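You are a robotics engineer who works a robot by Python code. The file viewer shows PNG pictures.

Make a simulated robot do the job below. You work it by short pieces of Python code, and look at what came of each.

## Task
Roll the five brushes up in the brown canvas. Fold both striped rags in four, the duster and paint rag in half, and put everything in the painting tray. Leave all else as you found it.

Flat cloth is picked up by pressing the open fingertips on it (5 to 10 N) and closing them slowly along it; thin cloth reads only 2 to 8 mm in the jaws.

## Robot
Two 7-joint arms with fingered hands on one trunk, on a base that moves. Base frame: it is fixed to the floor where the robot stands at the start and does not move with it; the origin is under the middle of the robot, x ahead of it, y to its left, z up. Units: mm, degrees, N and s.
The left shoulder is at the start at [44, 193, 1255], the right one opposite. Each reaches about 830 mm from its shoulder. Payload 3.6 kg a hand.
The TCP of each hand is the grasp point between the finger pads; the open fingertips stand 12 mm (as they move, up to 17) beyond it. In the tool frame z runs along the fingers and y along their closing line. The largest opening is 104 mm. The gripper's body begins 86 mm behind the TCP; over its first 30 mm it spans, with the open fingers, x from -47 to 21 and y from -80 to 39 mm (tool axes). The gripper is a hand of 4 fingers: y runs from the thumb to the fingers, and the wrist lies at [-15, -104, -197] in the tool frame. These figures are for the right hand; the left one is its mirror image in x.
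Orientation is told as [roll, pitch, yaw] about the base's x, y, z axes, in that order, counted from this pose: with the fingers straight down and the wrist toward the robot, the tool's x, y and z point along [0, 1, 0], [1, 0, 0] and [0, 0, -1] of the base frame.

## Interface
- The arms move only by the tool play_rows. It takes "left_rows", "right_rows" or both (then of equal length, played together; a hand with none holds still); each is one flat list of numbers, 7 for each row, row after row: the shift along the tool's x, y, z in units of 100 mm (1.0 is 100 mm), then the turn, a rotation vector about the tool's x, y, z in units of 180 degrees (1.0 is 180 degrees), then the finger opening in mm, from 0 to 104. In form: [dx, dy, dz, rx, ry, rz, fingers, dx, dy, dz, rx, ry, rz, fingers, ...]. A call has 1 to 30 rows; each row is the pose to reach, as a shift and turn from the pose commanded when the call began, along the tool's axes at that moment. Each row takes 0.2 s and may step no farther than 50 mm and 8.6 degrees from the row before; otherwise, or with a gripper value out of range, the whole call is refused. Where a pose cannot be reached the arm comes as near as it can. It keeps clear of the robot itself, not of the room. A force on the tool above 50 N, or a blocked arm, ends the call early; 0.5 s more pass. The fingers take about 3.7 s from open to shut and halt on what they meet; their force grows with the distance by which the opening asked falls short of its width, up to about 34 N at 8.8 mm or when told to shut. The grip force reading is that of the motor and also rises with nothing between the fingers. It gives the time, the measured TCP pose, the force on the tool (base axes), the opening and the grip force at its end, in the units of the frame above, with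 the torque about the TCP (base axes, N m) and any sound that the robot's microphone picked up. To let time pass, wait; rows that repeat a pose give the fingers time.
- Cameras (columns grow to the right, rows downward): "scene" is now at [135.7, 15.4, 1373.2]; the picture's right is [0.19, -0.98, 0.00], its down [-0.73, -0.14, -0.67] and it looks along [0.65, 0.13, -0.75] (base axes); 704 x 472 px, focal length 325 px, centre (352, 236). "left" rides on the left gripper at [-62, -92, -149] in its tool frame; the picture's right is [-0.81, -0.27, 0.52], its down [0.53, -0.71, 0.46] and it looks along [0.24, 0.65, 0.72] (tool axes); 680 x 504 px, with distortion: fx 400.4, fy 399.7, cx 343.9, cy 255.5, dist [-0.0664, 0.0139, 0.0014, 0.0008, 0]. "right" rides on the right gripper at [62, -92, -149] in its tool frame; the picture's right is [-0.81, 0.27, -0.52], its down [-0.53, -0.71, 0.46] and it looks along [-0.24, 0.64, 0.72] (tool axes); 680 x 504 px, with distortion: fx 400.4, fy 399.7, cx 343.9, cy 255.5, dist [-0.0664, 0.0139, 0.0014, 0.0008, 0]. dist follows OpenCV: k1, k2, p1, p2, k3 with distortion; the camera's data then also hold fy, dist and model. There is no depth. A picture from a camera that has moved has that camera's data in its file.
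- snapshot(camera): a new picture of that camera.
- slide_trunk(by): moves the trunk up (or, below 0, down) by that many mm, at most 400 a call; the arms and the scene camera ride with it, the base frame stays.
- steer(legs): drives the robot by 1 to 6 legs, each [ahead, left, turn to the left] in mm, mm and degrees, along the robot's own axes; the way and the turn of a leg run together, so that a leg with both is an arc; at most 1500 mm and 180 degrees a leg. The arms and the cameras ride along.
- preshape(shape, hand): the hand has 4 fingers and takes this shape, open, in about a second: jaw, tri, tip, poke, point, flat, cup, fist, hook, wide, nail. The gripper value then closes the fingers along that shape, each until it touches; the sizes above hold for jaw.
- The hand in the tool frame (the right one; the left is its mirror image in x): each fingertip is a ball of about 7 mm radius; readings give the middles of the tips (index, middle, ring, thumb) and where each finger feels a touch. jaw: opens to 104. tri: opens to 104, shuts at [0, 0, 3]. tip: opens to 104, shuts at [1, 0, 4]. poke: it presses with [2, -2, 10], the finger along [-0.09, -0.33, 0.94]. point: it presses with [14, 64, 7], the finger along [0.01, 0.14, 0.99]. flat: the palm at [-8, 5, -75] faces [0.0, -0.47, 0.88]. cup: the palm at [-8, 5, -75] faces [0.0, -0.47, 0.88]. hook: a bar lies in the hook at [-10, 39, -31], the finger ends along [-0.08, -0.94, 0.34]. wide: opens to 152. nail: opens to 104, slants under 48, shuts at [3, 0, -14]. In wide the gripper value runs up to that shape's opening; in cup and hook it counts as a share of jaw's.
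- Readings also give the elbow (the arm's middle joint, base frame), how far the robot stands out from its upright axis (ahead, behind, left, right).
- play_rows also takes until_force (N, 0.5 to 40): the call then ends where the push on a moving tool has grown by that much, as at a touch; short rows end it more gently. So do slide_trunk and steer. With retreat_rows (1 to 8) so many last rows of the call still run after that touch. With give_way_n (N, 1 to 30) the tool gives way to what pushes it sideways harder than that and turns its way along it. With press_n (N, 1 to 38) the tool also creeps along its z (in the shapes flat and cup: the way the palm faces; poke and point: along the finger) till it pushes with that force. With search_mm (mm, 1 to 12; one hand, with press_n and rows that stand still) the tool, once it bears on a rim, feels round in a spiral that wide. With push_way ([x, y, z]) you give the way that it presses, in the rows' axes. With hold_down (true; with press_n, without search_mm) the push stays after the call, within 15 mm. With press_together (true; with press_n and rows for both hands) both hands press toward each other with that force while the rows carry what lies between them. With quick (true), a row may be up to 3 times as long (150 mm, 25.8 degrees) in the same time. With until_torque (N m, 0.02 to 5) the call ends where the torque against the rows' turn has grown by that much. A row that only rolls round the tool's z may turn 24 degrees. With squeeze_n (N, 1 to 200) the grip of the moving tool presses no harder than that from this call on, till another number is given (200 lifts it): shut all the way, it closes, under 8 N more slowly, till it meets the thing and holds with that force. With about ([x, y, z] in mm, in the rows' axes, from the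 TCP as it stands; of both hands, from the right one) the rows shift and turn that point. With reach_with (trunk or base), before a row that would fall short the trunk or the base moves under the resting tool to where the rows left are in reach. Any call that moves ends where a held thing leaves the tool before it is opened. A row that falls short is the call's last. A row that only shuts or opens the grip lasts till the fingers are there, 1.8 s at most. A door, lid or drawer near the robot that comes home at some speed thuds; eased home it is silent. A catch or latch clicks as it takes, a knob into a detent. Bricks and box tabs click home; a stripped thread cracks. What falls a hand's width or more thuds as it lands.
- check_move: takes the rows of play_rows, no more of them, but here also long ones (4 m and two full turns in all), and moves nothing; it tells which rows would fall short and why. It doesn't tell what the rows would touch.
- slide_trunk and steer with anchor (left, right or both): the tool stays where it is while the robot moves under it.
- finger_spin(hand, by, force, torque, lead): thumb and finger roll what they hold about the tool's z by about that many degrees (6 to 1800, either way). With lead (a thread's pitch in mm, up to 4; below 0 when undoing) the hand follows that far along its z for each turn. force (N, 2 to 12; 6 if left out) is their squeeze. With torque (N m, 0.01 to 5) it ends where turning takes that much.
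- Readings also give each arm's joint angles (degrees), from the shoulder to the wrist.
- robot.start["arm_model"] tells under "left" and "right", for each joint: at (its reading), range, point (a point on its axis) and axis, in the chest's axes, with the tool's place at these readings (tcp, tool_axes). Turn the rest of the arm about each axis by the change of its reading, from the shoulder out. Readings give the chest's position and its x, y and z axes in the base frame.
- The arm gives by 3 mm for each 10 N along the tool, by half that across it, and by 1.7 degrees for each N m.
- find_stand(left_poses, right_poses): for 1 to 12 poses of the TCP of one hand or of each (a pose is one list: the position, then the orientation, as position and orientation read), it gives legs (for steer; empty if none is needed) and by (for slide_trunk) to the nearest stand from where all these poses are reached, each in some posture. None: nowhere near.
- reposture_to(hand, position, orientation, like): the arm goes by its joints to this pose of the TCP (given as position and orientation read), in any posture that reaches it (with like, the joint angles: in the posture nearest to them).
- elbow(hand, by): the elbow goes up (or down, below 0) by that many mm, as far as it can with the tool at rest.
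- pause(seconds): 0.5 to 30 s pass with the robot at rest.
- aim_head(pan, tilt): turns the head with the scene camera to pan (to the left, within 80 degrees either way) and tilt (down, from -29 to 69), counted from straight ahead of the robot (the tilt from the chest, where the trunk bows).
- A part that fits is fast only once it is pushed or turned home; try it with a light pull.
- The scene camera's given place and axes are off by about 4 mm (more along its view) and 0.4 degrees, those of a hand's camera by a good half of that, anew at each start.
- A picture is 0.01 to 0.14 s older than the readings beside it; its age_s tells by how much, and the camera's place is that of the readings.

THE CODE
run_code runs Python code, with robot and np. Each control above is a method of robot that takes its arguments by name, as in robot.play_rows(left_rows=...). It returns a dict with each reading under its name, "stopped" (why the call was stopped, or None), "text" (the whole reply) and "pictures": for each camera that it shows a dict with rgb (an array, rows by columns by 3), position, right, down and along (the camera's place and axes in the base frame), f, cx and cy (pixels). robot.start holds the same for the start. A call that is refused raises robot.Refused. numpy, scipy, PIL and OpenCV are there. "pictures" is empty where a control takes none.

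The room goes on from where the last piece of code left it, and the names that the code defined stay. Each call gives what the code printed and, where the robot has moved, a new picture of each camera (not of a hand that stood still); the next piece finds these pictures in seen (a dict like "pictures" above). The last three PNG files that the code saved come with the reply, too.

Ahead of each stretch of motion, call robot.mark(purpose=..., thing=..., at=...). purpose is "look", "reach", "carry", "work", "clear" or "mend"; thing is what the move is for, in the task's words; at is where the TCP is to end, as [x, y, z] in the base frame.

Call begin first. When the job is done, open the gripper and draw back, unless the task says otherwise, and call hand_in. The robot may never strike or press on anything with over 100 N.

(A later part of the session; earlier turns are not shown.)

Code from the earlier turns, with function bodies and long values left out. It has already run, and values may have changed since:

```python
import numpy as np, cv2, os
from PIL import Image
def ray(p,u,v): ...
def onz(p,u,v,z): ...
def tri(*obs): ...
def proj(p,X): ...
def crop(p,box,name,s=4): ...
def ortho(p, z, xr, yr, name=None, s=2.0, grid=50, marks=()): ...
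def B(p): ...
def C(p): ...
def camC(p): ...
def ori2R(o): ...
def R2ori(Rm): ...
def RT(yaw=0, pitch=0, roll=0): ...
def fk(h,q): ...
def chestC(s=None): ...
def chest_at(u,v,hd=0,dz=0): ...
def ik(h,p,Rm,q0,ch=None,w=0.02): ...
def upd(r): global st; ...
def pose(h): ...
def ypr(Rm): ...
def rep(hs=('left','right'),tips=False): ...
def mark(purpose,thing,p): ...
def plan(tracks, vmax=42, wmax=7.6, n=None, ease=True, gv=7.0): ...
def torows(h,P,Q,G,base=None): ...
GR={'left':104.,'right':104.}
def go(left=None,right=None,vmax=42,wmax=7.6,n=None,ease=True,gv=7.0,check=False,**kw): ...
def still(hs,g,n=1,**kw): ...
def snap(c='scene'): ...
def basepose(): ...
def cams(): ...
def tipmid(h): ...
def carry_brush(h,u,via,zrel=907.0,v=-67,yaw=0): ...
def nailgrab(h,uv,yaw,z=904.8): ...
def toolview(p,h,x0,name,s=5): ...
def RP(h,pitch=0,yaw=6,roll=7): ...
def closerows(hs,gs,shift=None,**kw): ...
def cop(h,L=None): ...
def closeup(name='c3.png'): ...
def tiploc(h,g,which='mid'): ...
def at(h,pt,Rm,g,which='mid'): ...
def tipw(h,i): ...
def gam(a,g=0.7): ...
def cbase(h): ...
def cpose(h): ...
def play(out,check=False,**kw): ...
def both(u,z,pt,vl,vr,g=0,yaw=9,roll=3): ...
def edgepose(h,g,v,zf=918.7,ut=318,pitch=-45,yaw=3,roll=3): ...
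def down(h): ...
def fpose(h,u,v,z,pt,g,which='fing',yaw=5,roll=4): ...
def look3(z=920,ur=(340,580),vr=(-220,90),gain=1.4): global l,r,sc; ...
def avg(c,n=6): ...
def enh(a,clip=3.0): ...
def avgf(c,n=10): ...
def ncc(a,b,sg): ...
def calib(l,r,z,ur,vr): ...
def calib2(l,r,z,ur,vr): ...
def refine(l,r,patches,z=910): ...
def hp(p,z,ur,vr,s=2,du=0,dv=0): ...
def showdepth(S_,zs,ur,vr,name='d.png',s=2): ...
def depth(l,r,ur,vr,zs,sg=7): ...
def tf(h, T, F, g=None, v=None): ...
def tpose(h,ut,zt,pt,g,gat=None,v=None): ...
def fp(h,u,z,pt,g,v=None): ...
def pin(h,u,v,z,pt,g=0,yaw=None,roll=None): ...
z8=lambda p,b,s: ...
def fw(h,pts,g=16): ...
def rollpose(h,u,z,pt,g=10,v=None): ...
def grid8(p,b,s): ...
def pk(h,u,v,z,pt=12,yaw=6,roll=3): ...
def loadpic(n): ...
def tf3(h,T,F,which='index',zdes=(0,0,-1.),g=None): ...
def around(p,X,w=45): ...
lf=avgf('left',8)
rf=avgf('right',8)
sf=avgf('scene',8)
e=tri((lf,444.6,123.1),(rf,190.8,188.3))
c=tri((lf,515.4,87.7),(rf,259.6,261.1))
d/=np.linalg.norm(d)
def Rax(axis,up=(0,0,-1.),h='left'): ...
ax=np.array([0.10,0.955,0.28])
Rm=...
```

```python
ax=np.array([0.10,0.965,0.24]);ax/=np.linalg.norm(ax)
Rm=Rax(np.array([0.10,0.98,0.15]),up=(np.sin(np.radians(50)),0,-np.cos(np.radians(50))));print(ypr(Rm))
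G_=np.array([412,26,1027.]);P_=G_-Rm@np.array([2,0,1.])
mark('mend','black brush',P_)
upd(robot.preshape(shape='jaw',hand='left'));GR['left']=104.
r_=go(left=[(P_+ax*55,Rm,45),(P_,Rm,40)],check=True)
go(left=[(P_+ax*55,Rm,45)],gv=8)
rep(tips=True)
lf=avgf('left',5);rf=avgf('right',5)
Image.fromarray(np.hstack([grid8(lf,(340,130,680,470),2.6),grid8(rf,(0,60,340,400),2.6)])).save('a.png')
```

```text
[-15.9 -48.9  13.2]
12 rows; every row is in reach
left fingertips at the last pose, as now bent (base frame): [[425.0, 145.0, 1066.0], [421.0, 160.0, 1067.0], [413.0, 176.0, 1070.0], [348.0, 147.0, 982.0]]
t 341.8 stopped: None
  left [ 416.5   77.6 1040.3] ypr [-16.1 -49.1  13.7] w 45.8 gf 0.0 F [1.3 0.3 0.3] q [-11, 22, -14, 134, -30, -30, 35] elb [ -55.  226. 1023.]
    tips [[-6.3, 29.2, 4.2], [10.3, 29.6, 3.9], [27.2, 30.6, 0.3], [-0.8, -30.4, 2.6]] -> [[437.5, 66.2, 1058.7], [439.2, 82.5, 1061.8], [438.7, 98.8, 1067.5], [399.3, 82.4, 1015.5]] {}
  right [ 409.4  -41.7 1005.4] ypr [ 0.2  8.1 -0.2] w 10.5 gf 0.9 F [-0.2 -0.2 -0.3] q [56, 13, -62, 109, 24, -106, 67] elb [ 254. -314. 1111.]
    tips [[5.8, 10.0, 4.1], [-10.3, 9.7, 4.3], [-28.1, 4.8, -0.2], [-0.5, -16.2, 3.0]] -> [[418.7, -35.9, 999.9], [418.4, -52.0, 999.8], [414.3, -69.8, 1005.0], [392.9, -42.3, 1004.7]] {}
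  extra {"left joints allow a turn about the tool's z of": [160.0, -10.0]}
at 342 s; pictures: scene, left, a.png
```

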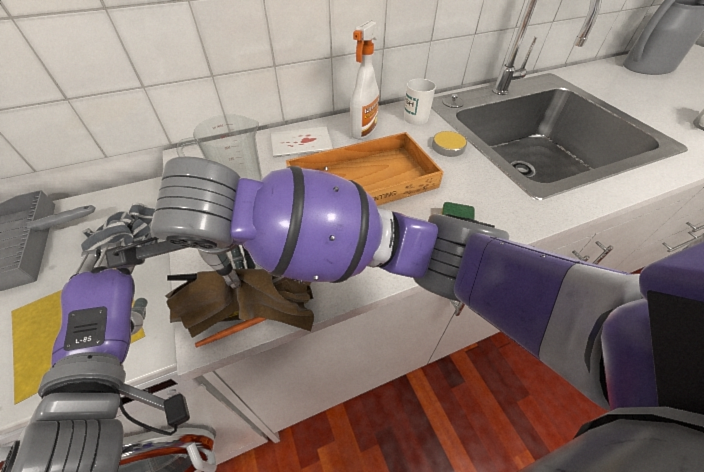

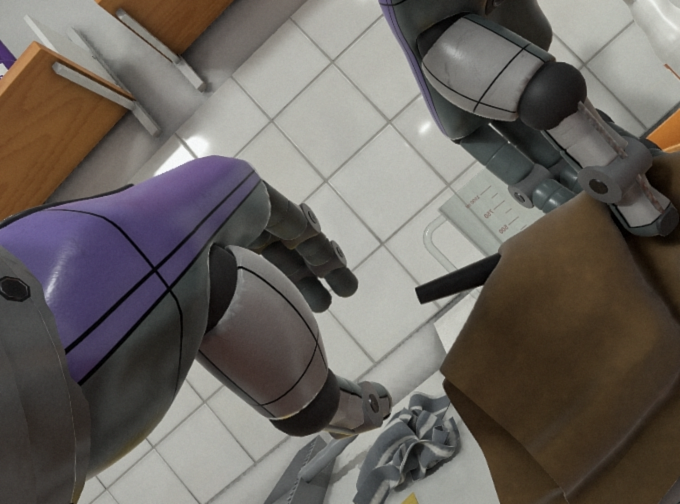

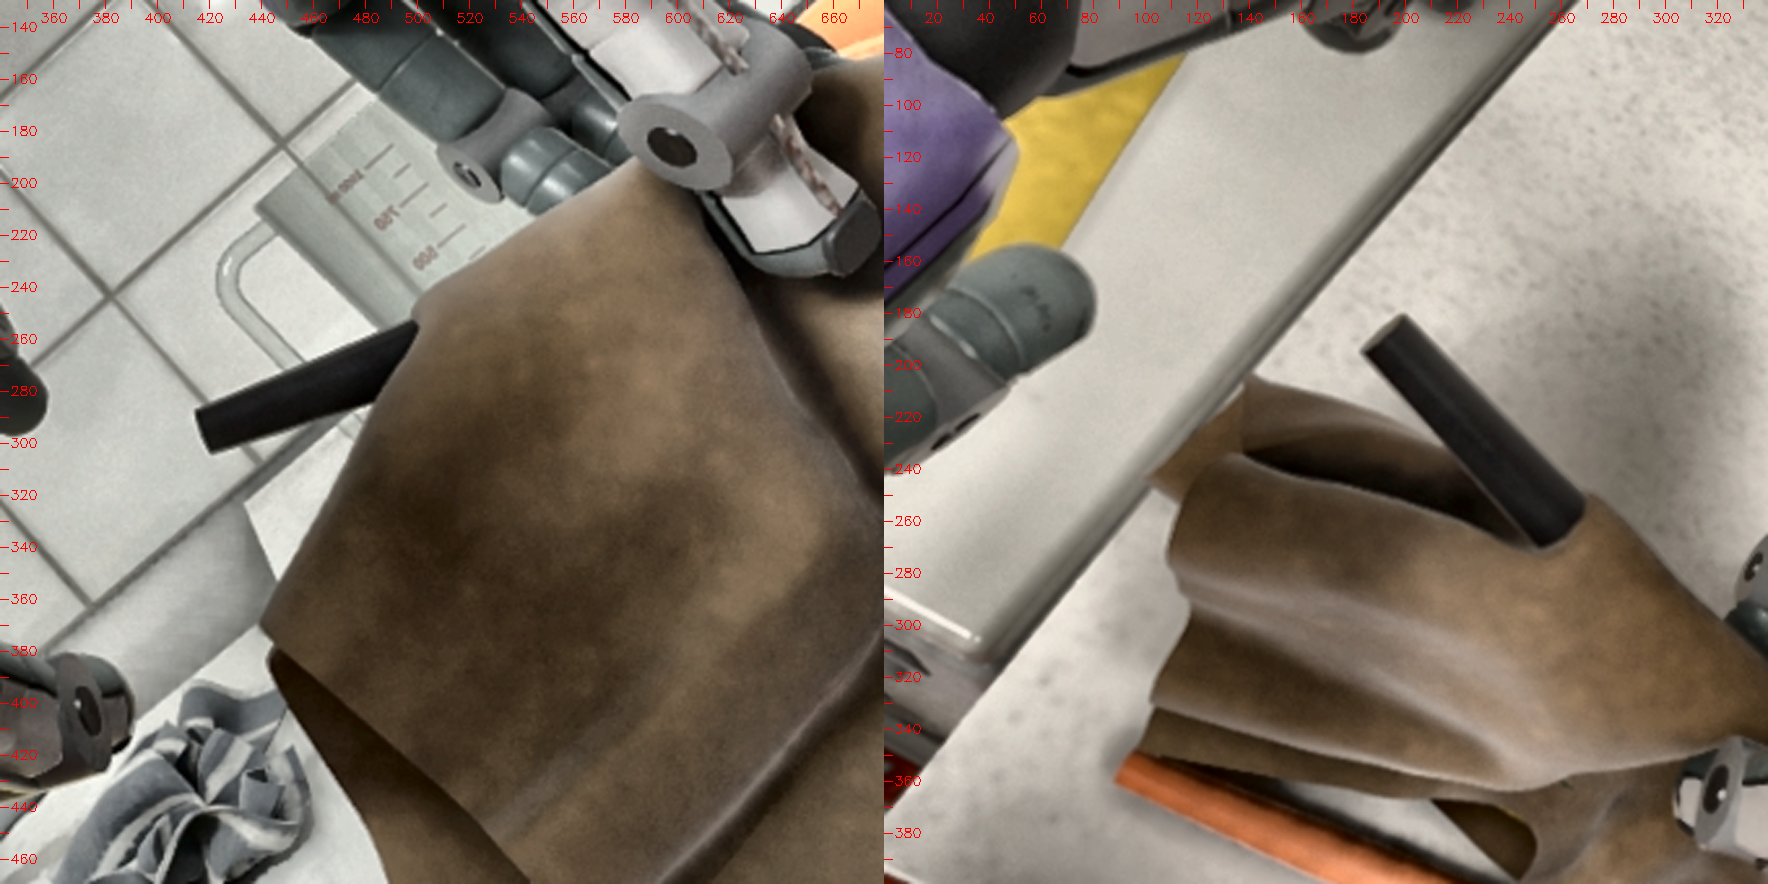

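```python
e=tri((lf,417,295),(rf,191,187));c=tri((lf,499,265),(rf,259,261));print(e,c)
ax=e[0]-c[0];ax/=np.linalg.norm(ax);print(ax)
G_=e[0]-ax*15;P_=G_-Rm@np.array([0,0,1.]);print(P_)
go(left=[(P_+ax*28+[2,0,3],Rm,30),(P_+[1,0,2],Rm,28)],vmax=14,gv=5)
still('left',0,5,squeeze_n=24)
rep(tips=True)
lf=avgf('left',5);rf=avgf('right',5)
Image.fromarray(np.hstack([grid8(lf,(240,130,580,470),2.6),grid8(rf,(40,100,380,440),2.6)])).save('a.png')
```

```text
(array([ 415.6,   43.3, 1032.1]), [0.1, 0.1]) (array([ 411. ,    8. , 1019.7]), [0.5, 0.5])
[0.12202794 0.93643177 0.32894487]
[ 413.0013891    29.23396335 1027.80574777]
t 346.4 stopped: None
  left [ 414.2   28.2 1029.7] ypr [-16.  -49.   13.3] w 0.0 gf 24.0 F [1.3 0.3 0.6] q [-10, 14, -21, 132, -37, -30, 32] elb [ -57.  178. 1009.]
    tips [[-1.7, 8.0, 3.9], [11.3, 3.9, 3.0], [27.9, 1.5, 1.6], [2.4, 1.4, -0.2]] -> [[422.1, 25.2, 1033.0], [420.1, 38.7, 1032.4], [419.2, 55.4, 1034.0], [415.2, 30.3, 1031.2]] {'left_touch': [[0.3, 12.2, -12.3], None, None, None]}
  right [ 409.3  -41.8 1005.3] ypr [ 0.2  8.1 -0.2] w 10.8 gf 0.7 F [-0.2 -0.4 -0.6] q [56, 13, -62, 109, 24, -106, 67] elb [ 254. -314. 1111.]
    tips [[5.1, 9.0, 3.5], [-10.3, 9.7, 4.3], [-28.1, 4.8, -0.2], [-0.5, -16.2, 3.0]] -> [[417.7, -36.7, 1000.5], [418.3, -52.1, 999.7], [414.2, -69.9, 1004.9], [392.8, -42.4, 1004.6]] {}
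  extra {'left_mean force': [1.0, 0.7, 0.48], 'right_mean force': [-0.03, -0.32, -0.42], "left joints allow a turn about the tool's z of": [120.0, 0.0]}
at 346 s; pictures: scene, left, a.png
```

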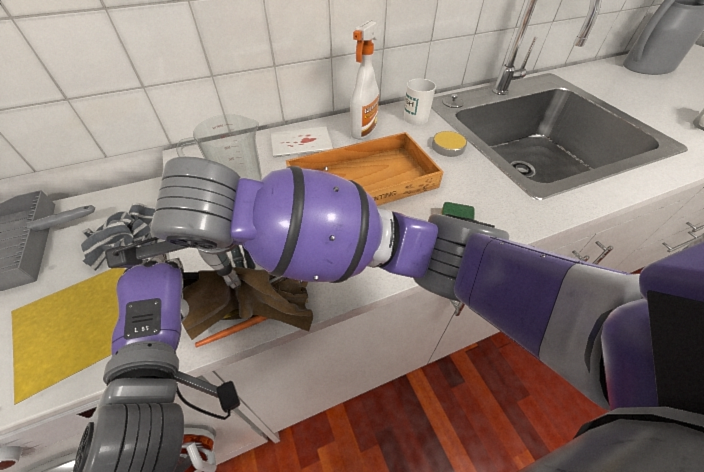

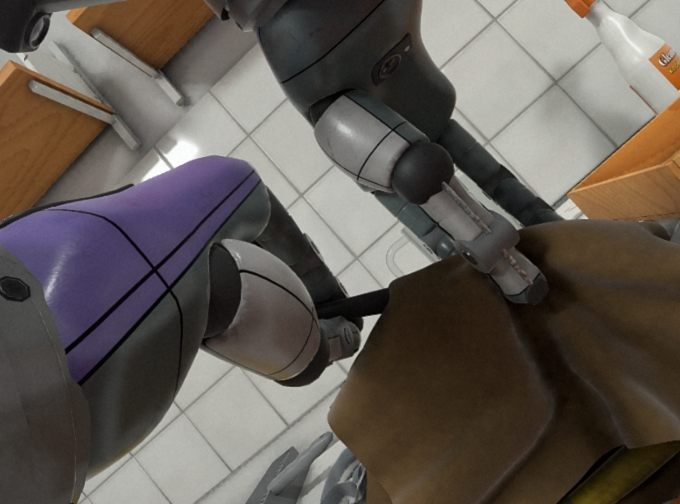

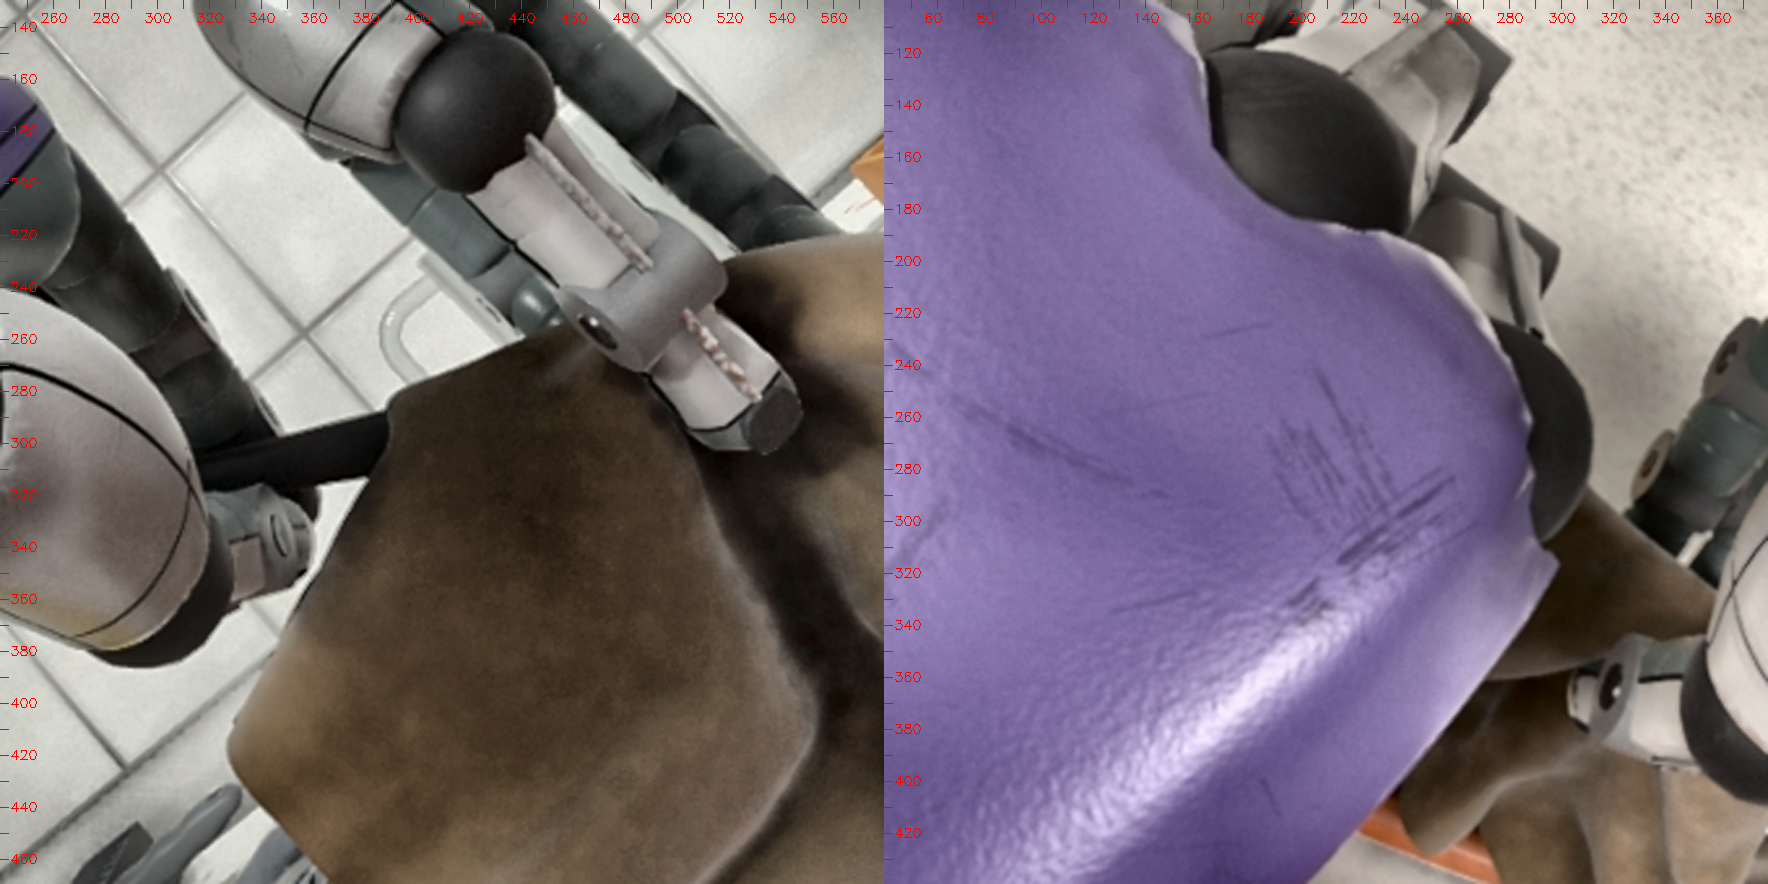

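```python
still('right',0,4,squeeze_n=14)
rep(['right'],tips=True)
pl,Rl=cpose('left');ax=np.array([0.06,0.97,0.22]);ax/=np.linalg.norm(ax)
mark('mend','black brush',pl+ax*30)
go(left=[(pl+ax*30,Rl,0)],vmax=6,until_force=12,squeeze_n=30)
rep(tips=True)
lf=avgf('left',5);rf=avgf('right',5)
Image.fromarray(np.hstack([grid8(lf,(280,130,680,470),2.4),grid8(rf,(140,164,540,504),2.4)])).save('a.png')
```

```text
t 348.5 stopped: None
  right [ 409.1  -41.9 1005. ] ypr [ 0.3  8.  -0.3] w 0.0 gf 14.6 F [-1.3 -0.1 -1. ] q [56, 13, -62, 109, 24, -106, 67] elb [ 254. -314. 1111.]
    tips [[6.5, 4.4, 4.7], [-11.4, 9.1, 5.9], [-27.6, 0.0, 0.7], [-0.2, -15.1, 4.8]] -> [[412.8, -35.4, 999.7], [417.4, -53.3, 998.0], [409.2, -69.5, 1004.4], [393.5, -42.2, 1002.3]] {'right_touch': [[5.0, 0.3, -0.5], None, [-24.5, -0.3, 7.5], [0.3, -8.7, 4.7]]}
  extra {'left_mean force': [1.7, 0.77, 0.69], 'right_mean force': [-0.66, -0.38, -0.59], "right joints allow a turn about the tool's z of": [110.0, -220.0]}
t 350.6 stopped: None
  left [ 416.4   57.3 1036.4] ypr [-16.  -49.   13.2] w 0.0 gf 18.9 F [ 1.1 -0.1  0.4] q [-10, 20, -17, 133, -33, -31, 34] elb [ -53.  210. 1017.]
    tips [[-6.6, 6.7, 3.9], [11.0, 4.5, 2.7], [26.8, 0.8, 0.2], [0.8, 4.2, -1.2]] -> [[423.0, 49.7, 1038.0], [422.5, 67.4, 1039.7], [419.8, 83.5, 1040.9], [418.2, 57.3, 1040.5]] {}
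  right [ 409.6  -41.9 1005.5] ypr [ 0.2  8.1 -0.2] w 0.0 gf 6.5 F [-0.  -0.1 -0.2] q [56, 13, -62, 109, 24, -106, 67] elb [ 254. -314. 1111.]
    tips [[5.4, 3.7, 4.0], [-11.0, 5.2, 4.3], [-27.2, -2.0, -0.3], [0.9, -9.3, 3.4]] -> [[412.7, -36.5, 1001.0], [414.2, -52.9, 1000.5], [407.8, -69.1, 1006.2], [400.0, -41.1, 1003.4]] {}
  extra {"left joints allow a turn about the tool's z of": [150.0, -10.0]}
at 353 s; pictures: scene, right, left, a.png
```

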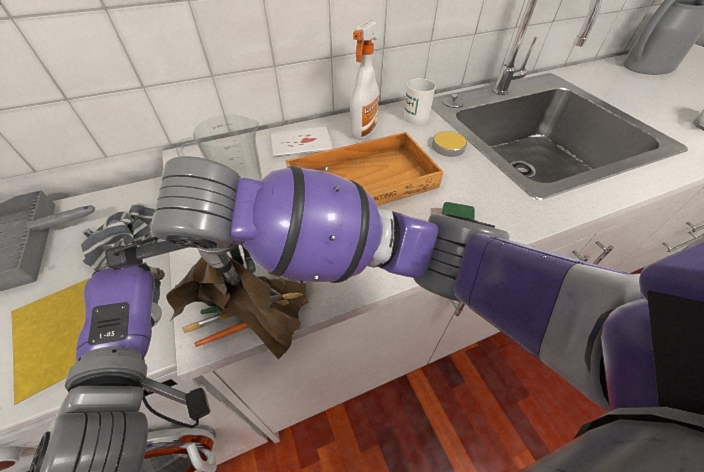

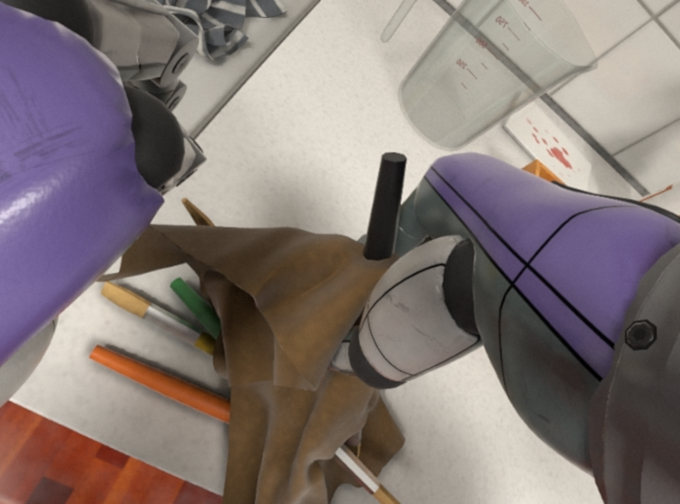

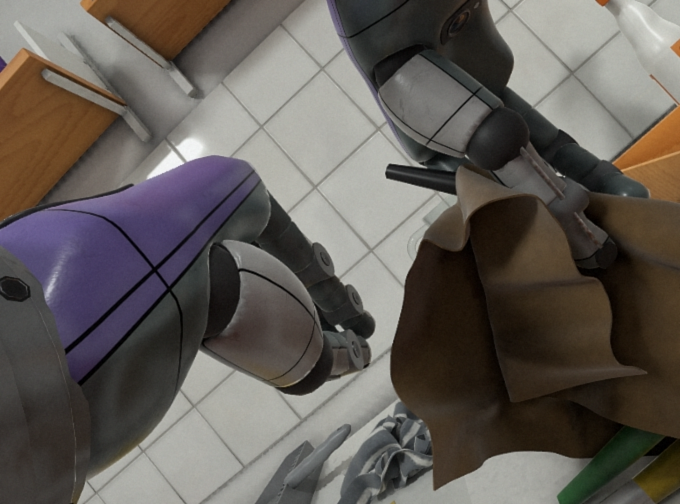

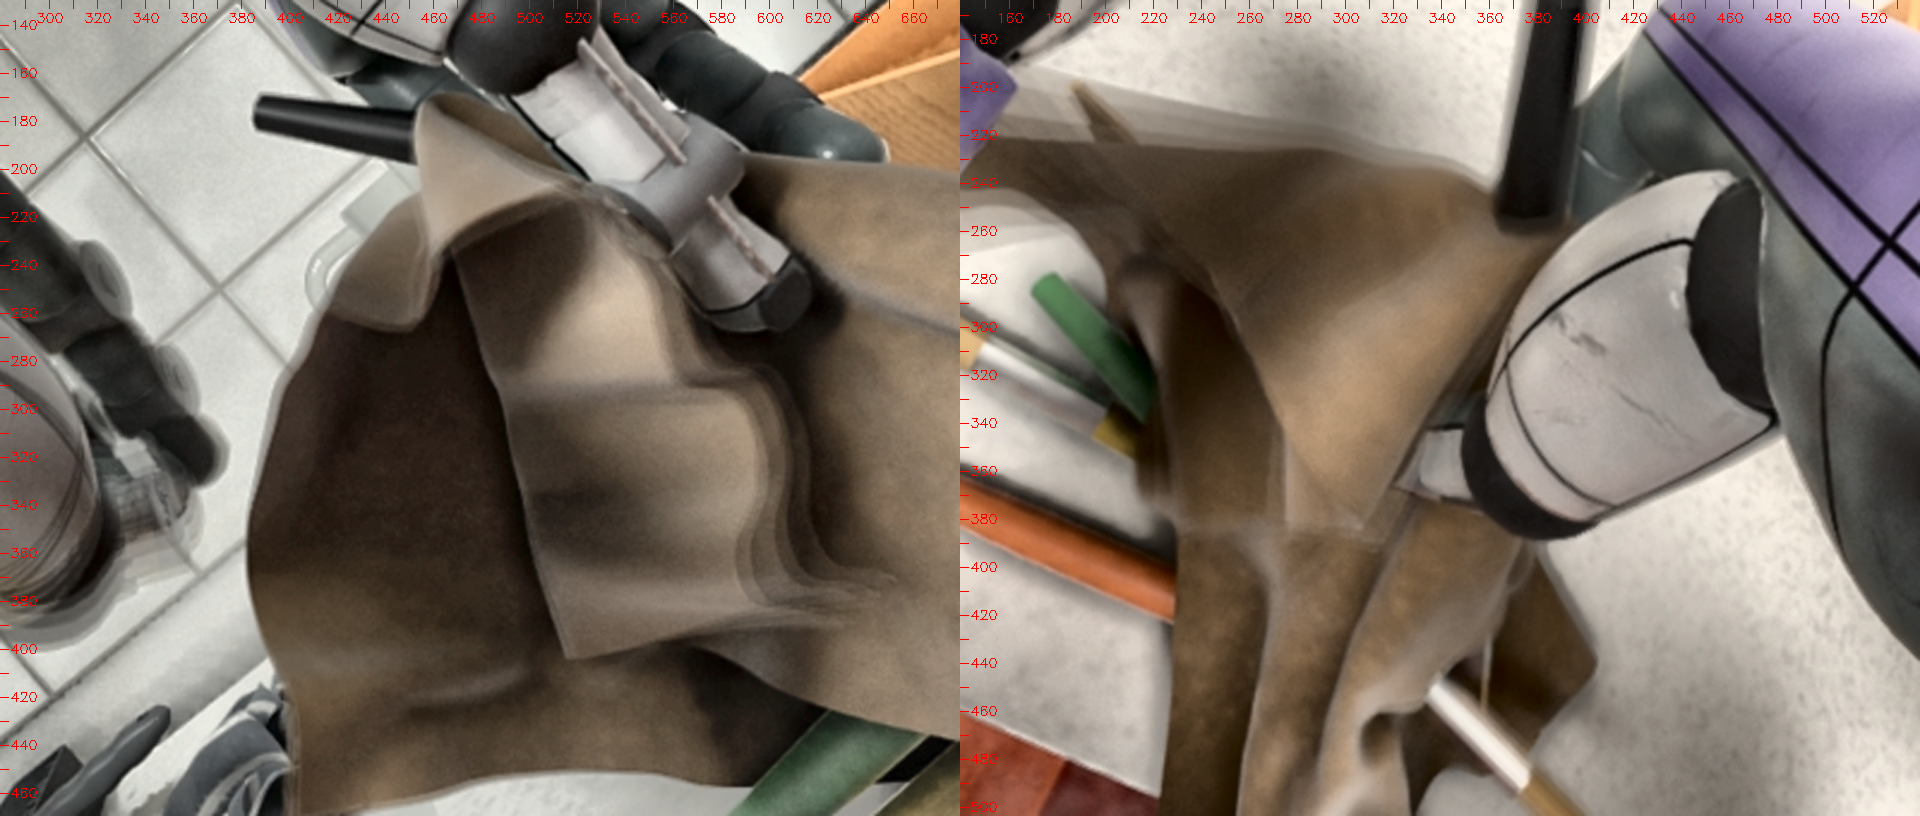

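```python
lf=avgf('left',6);rf=avgf('right',6);sf=avgf('scene',6)
Image.fromarray(np.hstack([grid8(lf,(330,100,680,504),2.3),grid8(rf,(70,100,500,504),2.3)])).save('a.png')
Image.fromarray(grid8(sf,(150,220,340,380),7)).save('b.png')
```

```text
at 355 s; pictures: a.png, b.png
```

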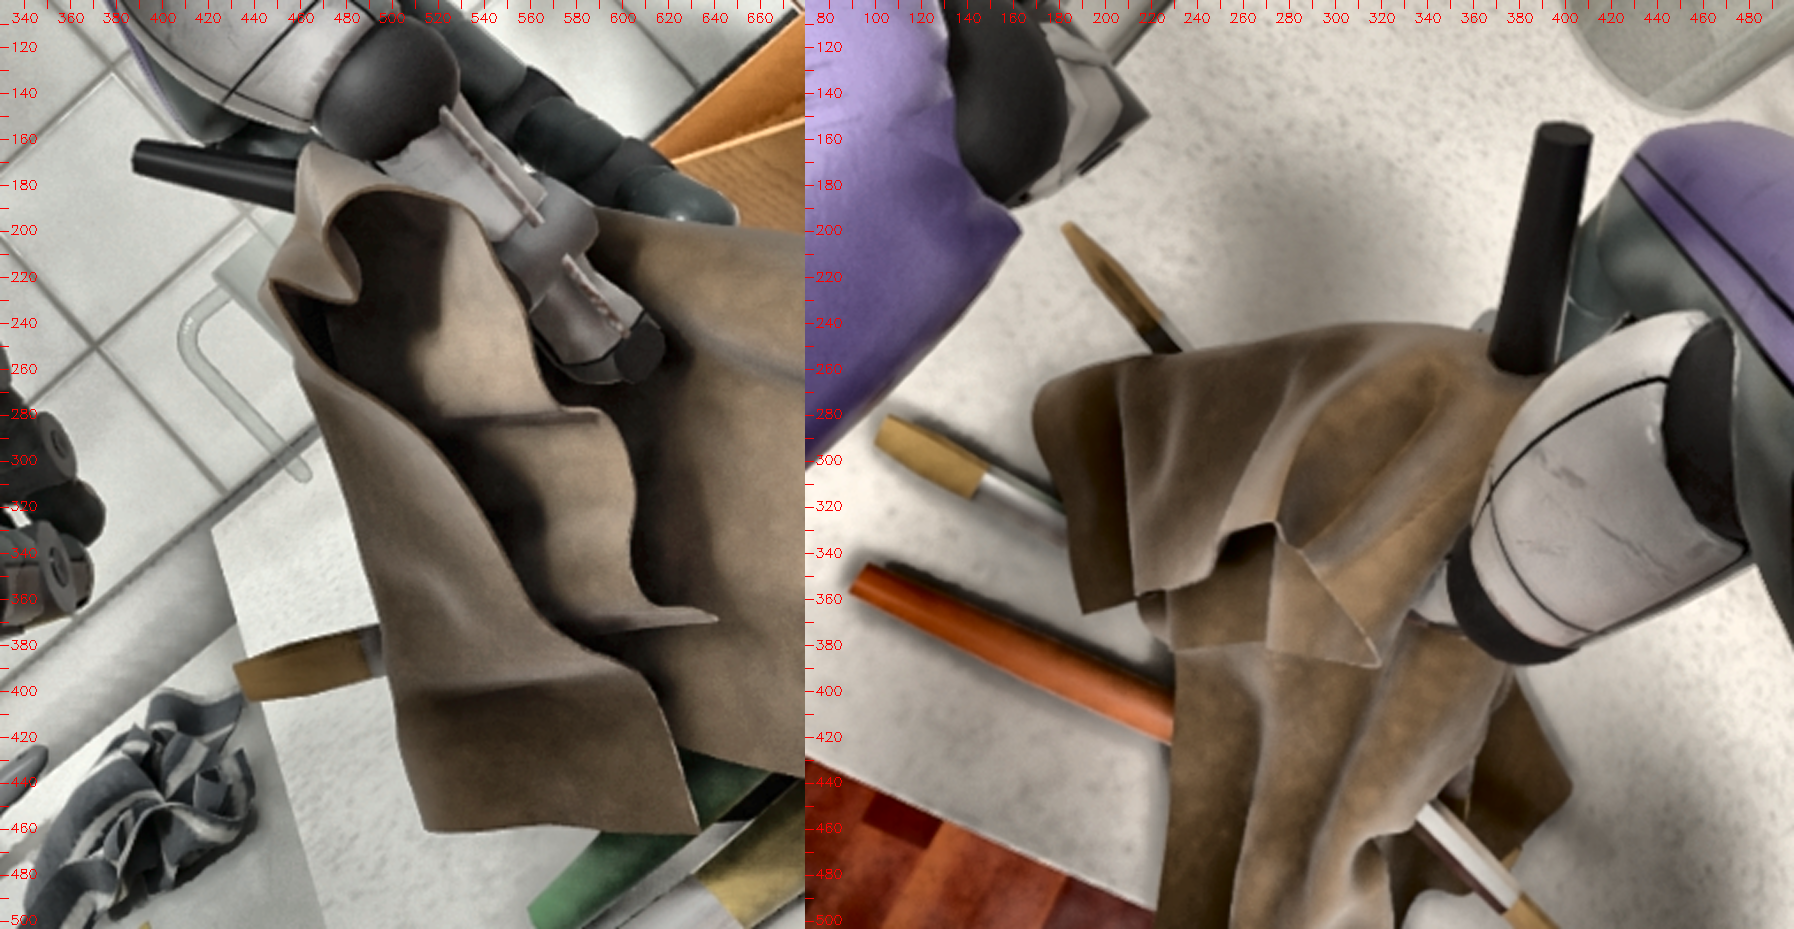

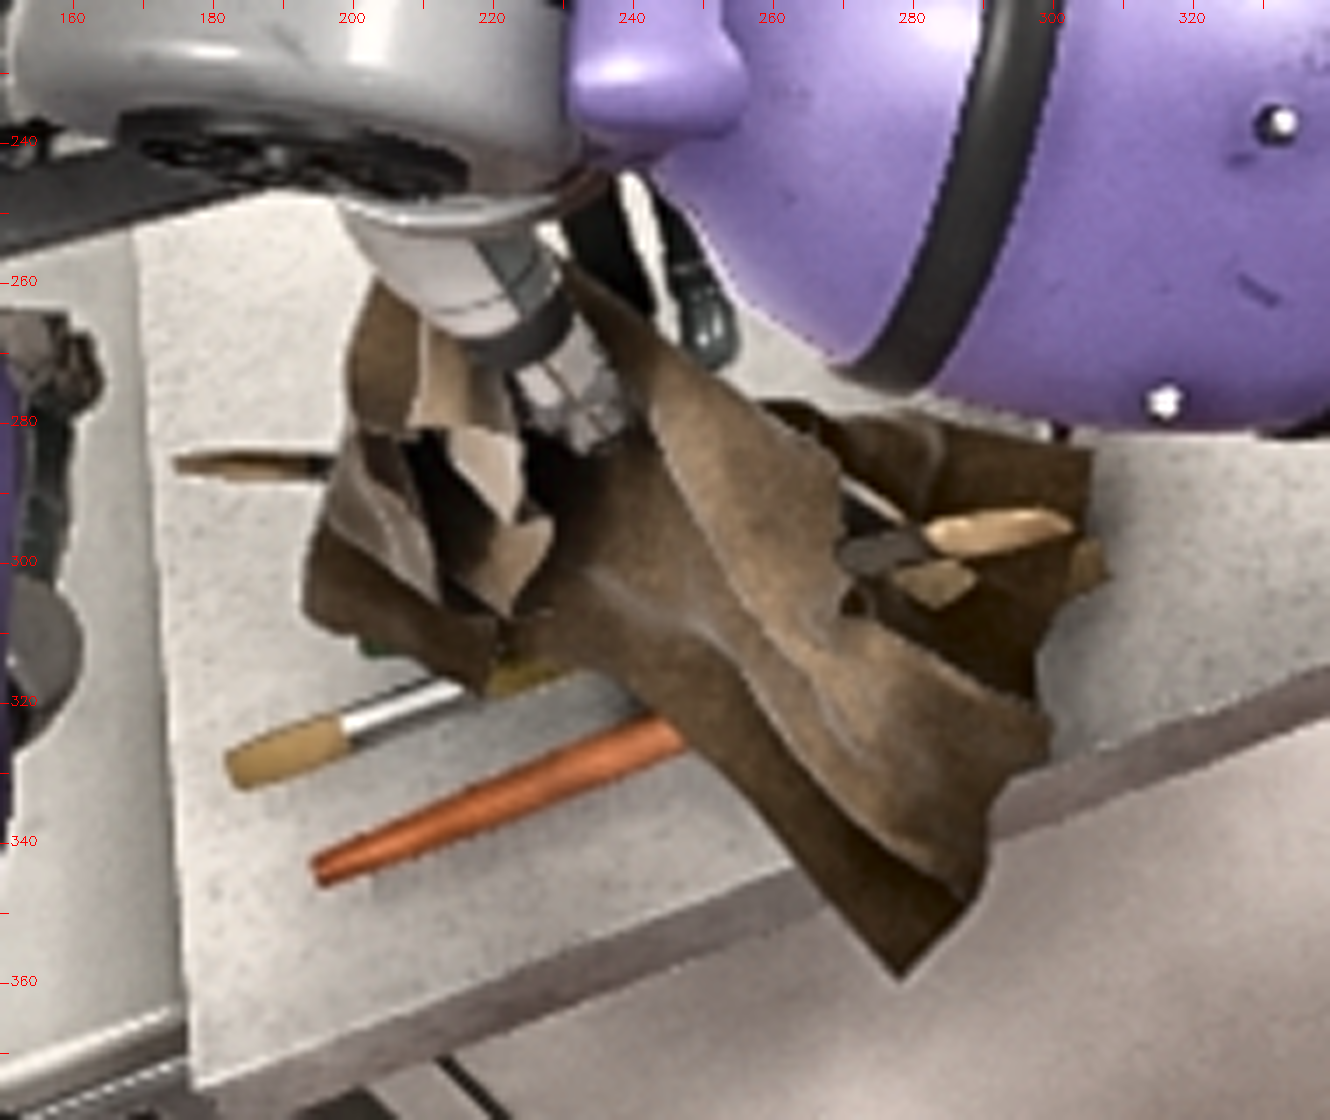

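```python
pr,Rr=cpose('right')
mark('mend','brown canvas',(545,-60,1070))
go(right=[((460,-48,1005),RT(2,4,0),0),((515,-55,1025),RT(4,0,0),0),((545,-60,1070),RT(6,-5,0),0)],vmax=13,squeeze_n=20)
rep(['right'],tips=True)
lf=avgf('left',4);rf=avgf('right',4);sf=avgf('scene',4)
Image.fromarray(np.hstack([grid8(lf,(330,100,680,504),2.3),grid8(rf,(70,100,500,504),2.3)])).save('a.png')
Image.fromarray(grid8(sf,(150,180,350,380),6)).save('b.png')
```

```text
t 358.3 stopped: None
  right [ 545.4  -60.7 1069.7] ypr [ 5.9 -5.   0.2] w 0.0 gf 9.7 F [ 0.1 -0.  -0.4] q [67, 14, -58, 94, 24, -88, 52] elb [ 286. -323. 1161.]
    tips [[6.0, 3.0, 4.5], [-12.6, 3.3, 5.2], [-28.4, -0.4, 0.1], [-0.4, -8.7, 3.2]] -> [[548.1, -54.4, 1065.5], [550.4, -72.8, 1064.8], [547.9, -89.0, 1069.5], [537.1, -61.9, 1065.8]] {}
  extra {"right joints allow a turn about the tool's z of": [100.0, -120.0]}
at 360 s; pictures: scene, right, a.png, b.png
```

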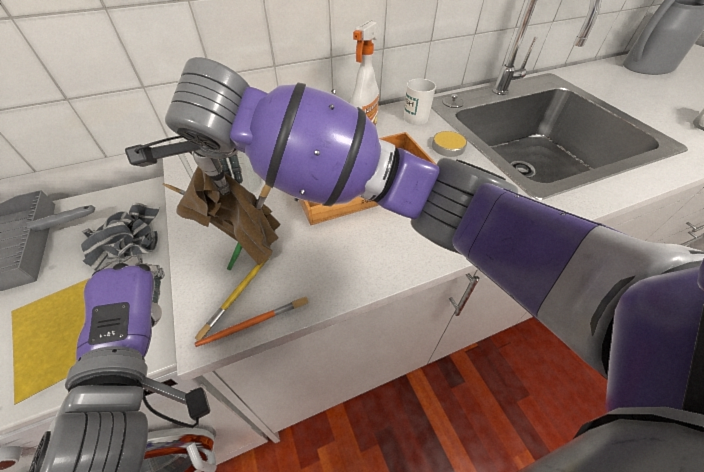

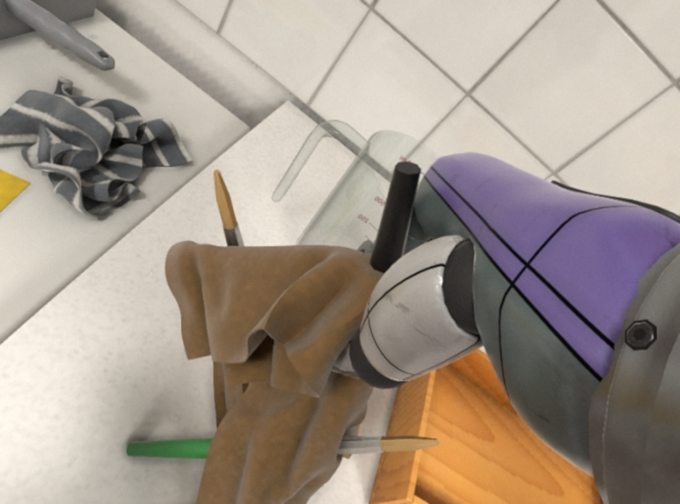

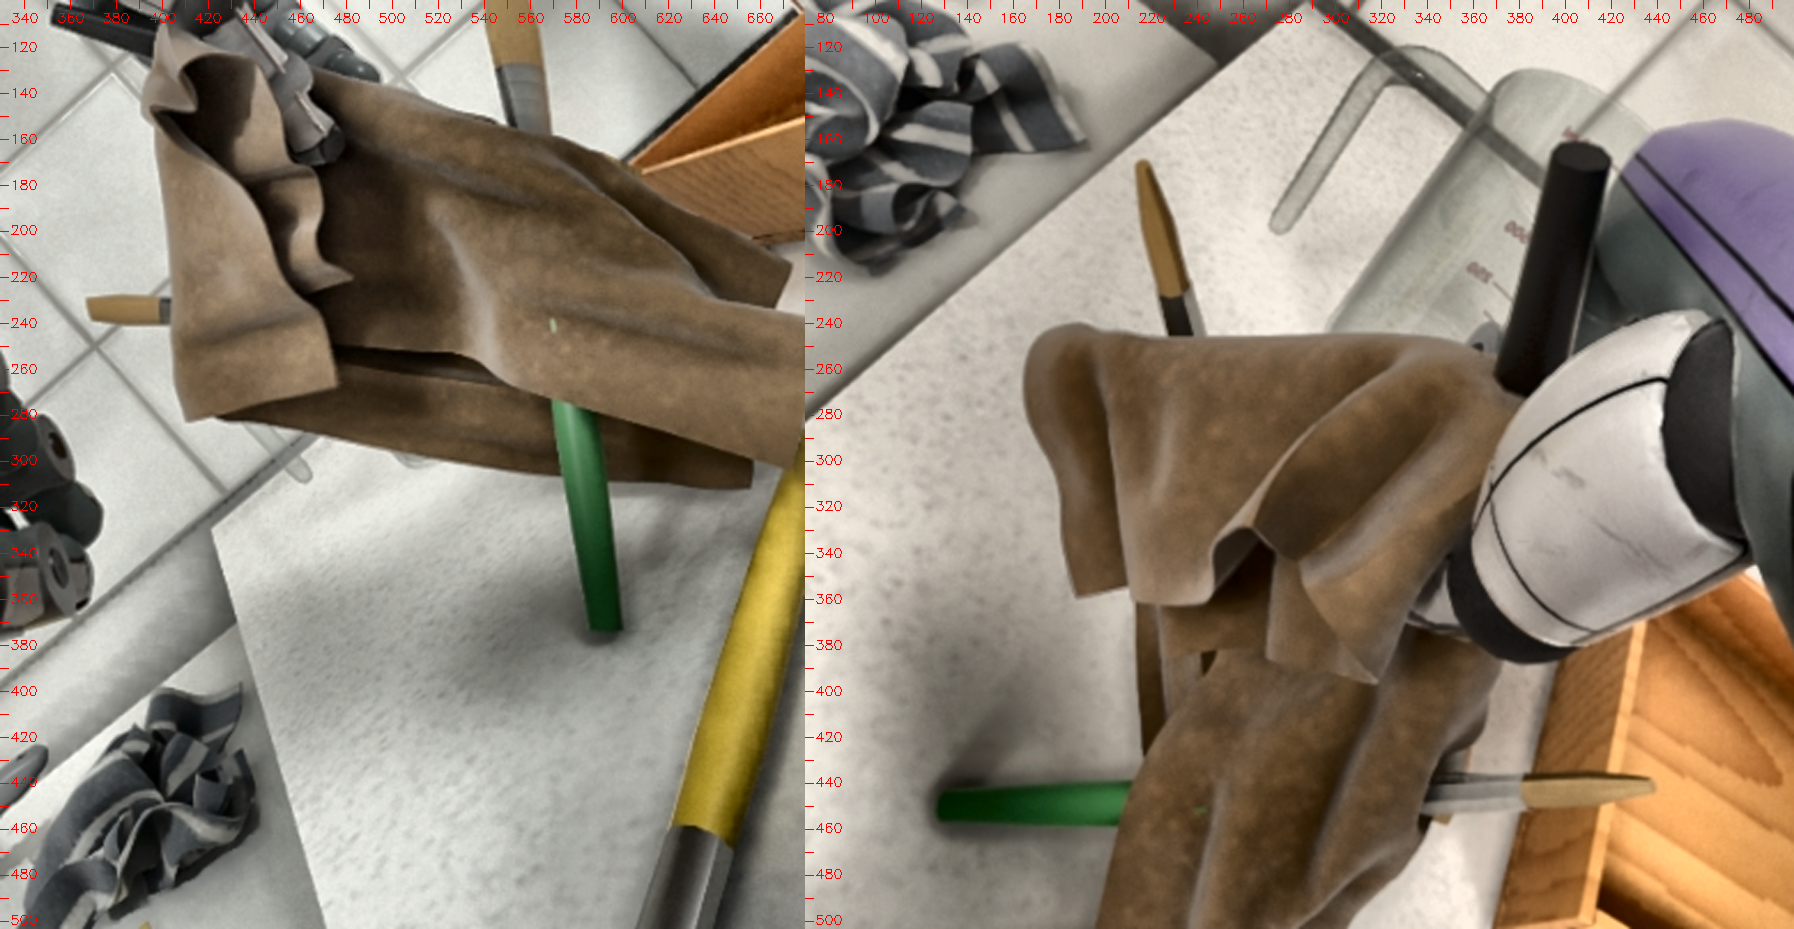

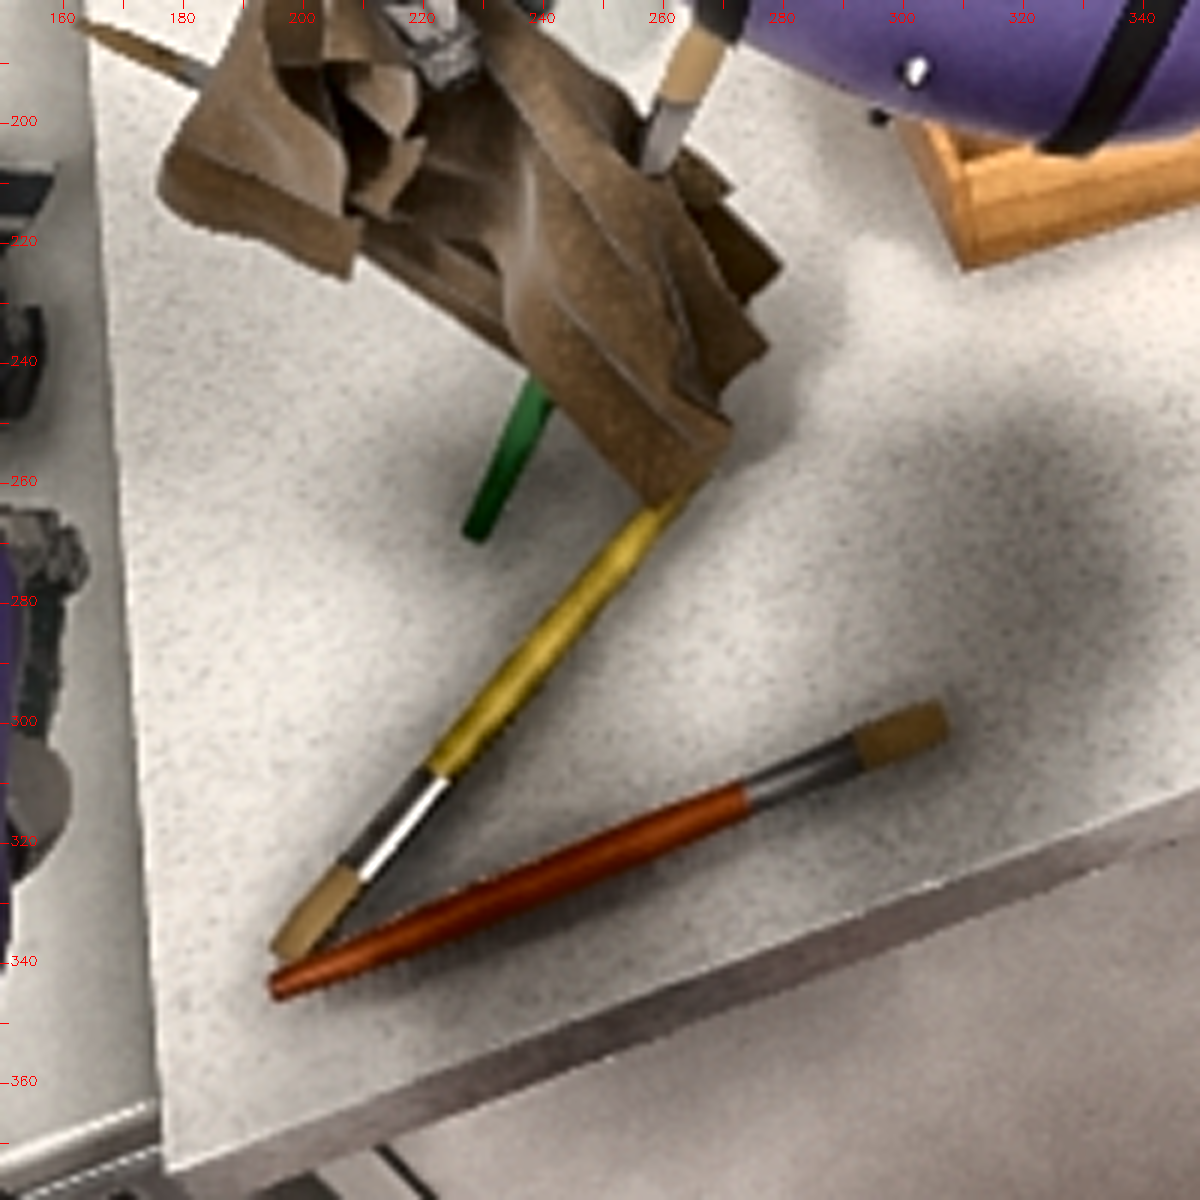

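```python
def line2(p1,a1,b1,p2,a2,b2):
    o1,da=ray(p1,*a1);_,db=ray(p1,*b1);n1=np.cross(da,db)
    o2,dc=ray(p2,*a2);_,dd=ray(p2,*b2);n2=np.cross(dc,dd)
    d=np.cross(n1,n2);d/=np.linalg.norm(d);return d,np.degrees(np.arccos(abs(n1@n2)/np.linalg.norm(n1)/np.linalg.norm(n2)))
ge=tri((lf,593,373),(rf,127,450),(sf,229,268));print(ge)
gf_=tri((lf,554.5,128),(rf,382,444.5),(sf,262.5,196));print(gf_,np.linalg.norm(gf_[0]-ge[0]))
gd=(gf_[0]-ge[0]);gd/=np.linalg.norm(gd);print(gd)
print('blue tip',tri((lf,368,234),(rf,216,170),(sf,163,184)),'blue ferrule',tri((lf,398,234.5),(rf,230,227),(sf,180,191)))
print('black end',tri((lf,352,106),(rf,407,168)))
print('yellow',onz(sf,198,338,916).round(),onz(sf,262,263,917).round(),'orange',onz(sf,195,344,916).round(),onz(sf,306,299,916).round())
print('corners',tri((lf,477,268),(rf,187,359),(sf,208,226)),tri((lf,483,221),(rf,318,397)))
```

```text
(array([495.6, -20.3, 912. ]), [3.1, 3.3, 4.0])
(array([ 527.4, -117.5, 1039.1]), [0.7, 1.5, 1.5]) 163.13641530939674
[ 0.19492889 -0.59582037  0.77910257]
blue tip (array([ 578.2,   29.3, 1073.3]), [0.7, 1.0, 1.6]) blue ferrule (array([ 570.9,    9.5, 1056.1]), [1.8, 1.8, 2.3])
black end (array([ 544.8,  -29.5, 1153.7]), [0.8, 0.8])
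yellow [377.  45. 916.] [485. -82. 917.] orange [368.  51. 916.] [ 380. -137.  916.]
corners (array([ 527.3,  -14.4, 1002. ]), [1.3, 2.4, 3.2]) (array([ 534.8,  -59.1, 1027.2]), [18.8, 18.8])
at 360 s; pictures: none, as the robot has not moved
```

```python
G_=np.array([496.5,-21,914])+gd*42
Rm=Rax(-gd,up=(0.62,-0.55,-0.55));print(ypr(Rm),Rm.round(2))
P_=G_-Rm@np.array([0,0,3.5]);zt=Rm[:,2]
W=[((430,50,1020),RT(-22,-40,-10),25),(P_-zt*40,Rm,38),(P_,Rm,36)]
go(left=W,check=True)
mark('mend','green brush',P_)
go(left=W[:2],vmax=25,gv=6)
rep(['left'],tips=True)
lf=avgf('left',4);rf=avgf('right',4)
a=grid8(lf,(200,150,560,504),2.6)
for s in (0,20,42,60):
    q=proj(lf,np.array([496.5,-21,914])+gd*s)[0];cv2.circle(a,(int((q[0]-200+.5)*2.6),int((q[1]-150+.5)*2.6)),4,(255,0,255),-1)
Image.fromarray(np.hstack([a,grid8(rf,(0,150,360,504),2.6)])).save('a.png')
```

```text
[ 38.  -15.3 -53.9] [[-0.19  0.76  0.62]
 [ 0.6   0.59 -0.54]
 [-0.78  0.26 -0.57]]
15 rows; every row is in reach
left fingertips at the last pose, as now bent (base frame): [[499.0, 109.0, 952.0], [491.0, 116.0, 938.0], [484.0, 127.0, 928.0], [489.0, 106.0, 945.0]]
t 366.4 stopped: None
  left [476.6 -22.8 971.3] ypr [ 38.  -15.3 -53.7] w 37.4 gf 0.0 F [1.7 0.1 0.3] q [0, 0, -16, 113, -21, -34, 73] elb [ -3. 107. 995.]
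    tips [[-6.0, 26.3, 3.1], [11.5, 26.8, 4.2], [28.4, 26.2, 1.0], [-0.3, -27.3, 3.6]] -> [[499.7, -12.4, 981.1], [497.3, -2.3, 967.0], [491.6, 9.2, 955.6], [458.2, -41.1, 962.3]] {}
  extra {"left joints allow a turn about the tool's z of": [330.0, 0.0]}
at 368 s; pictures: scene, left, a.png
```

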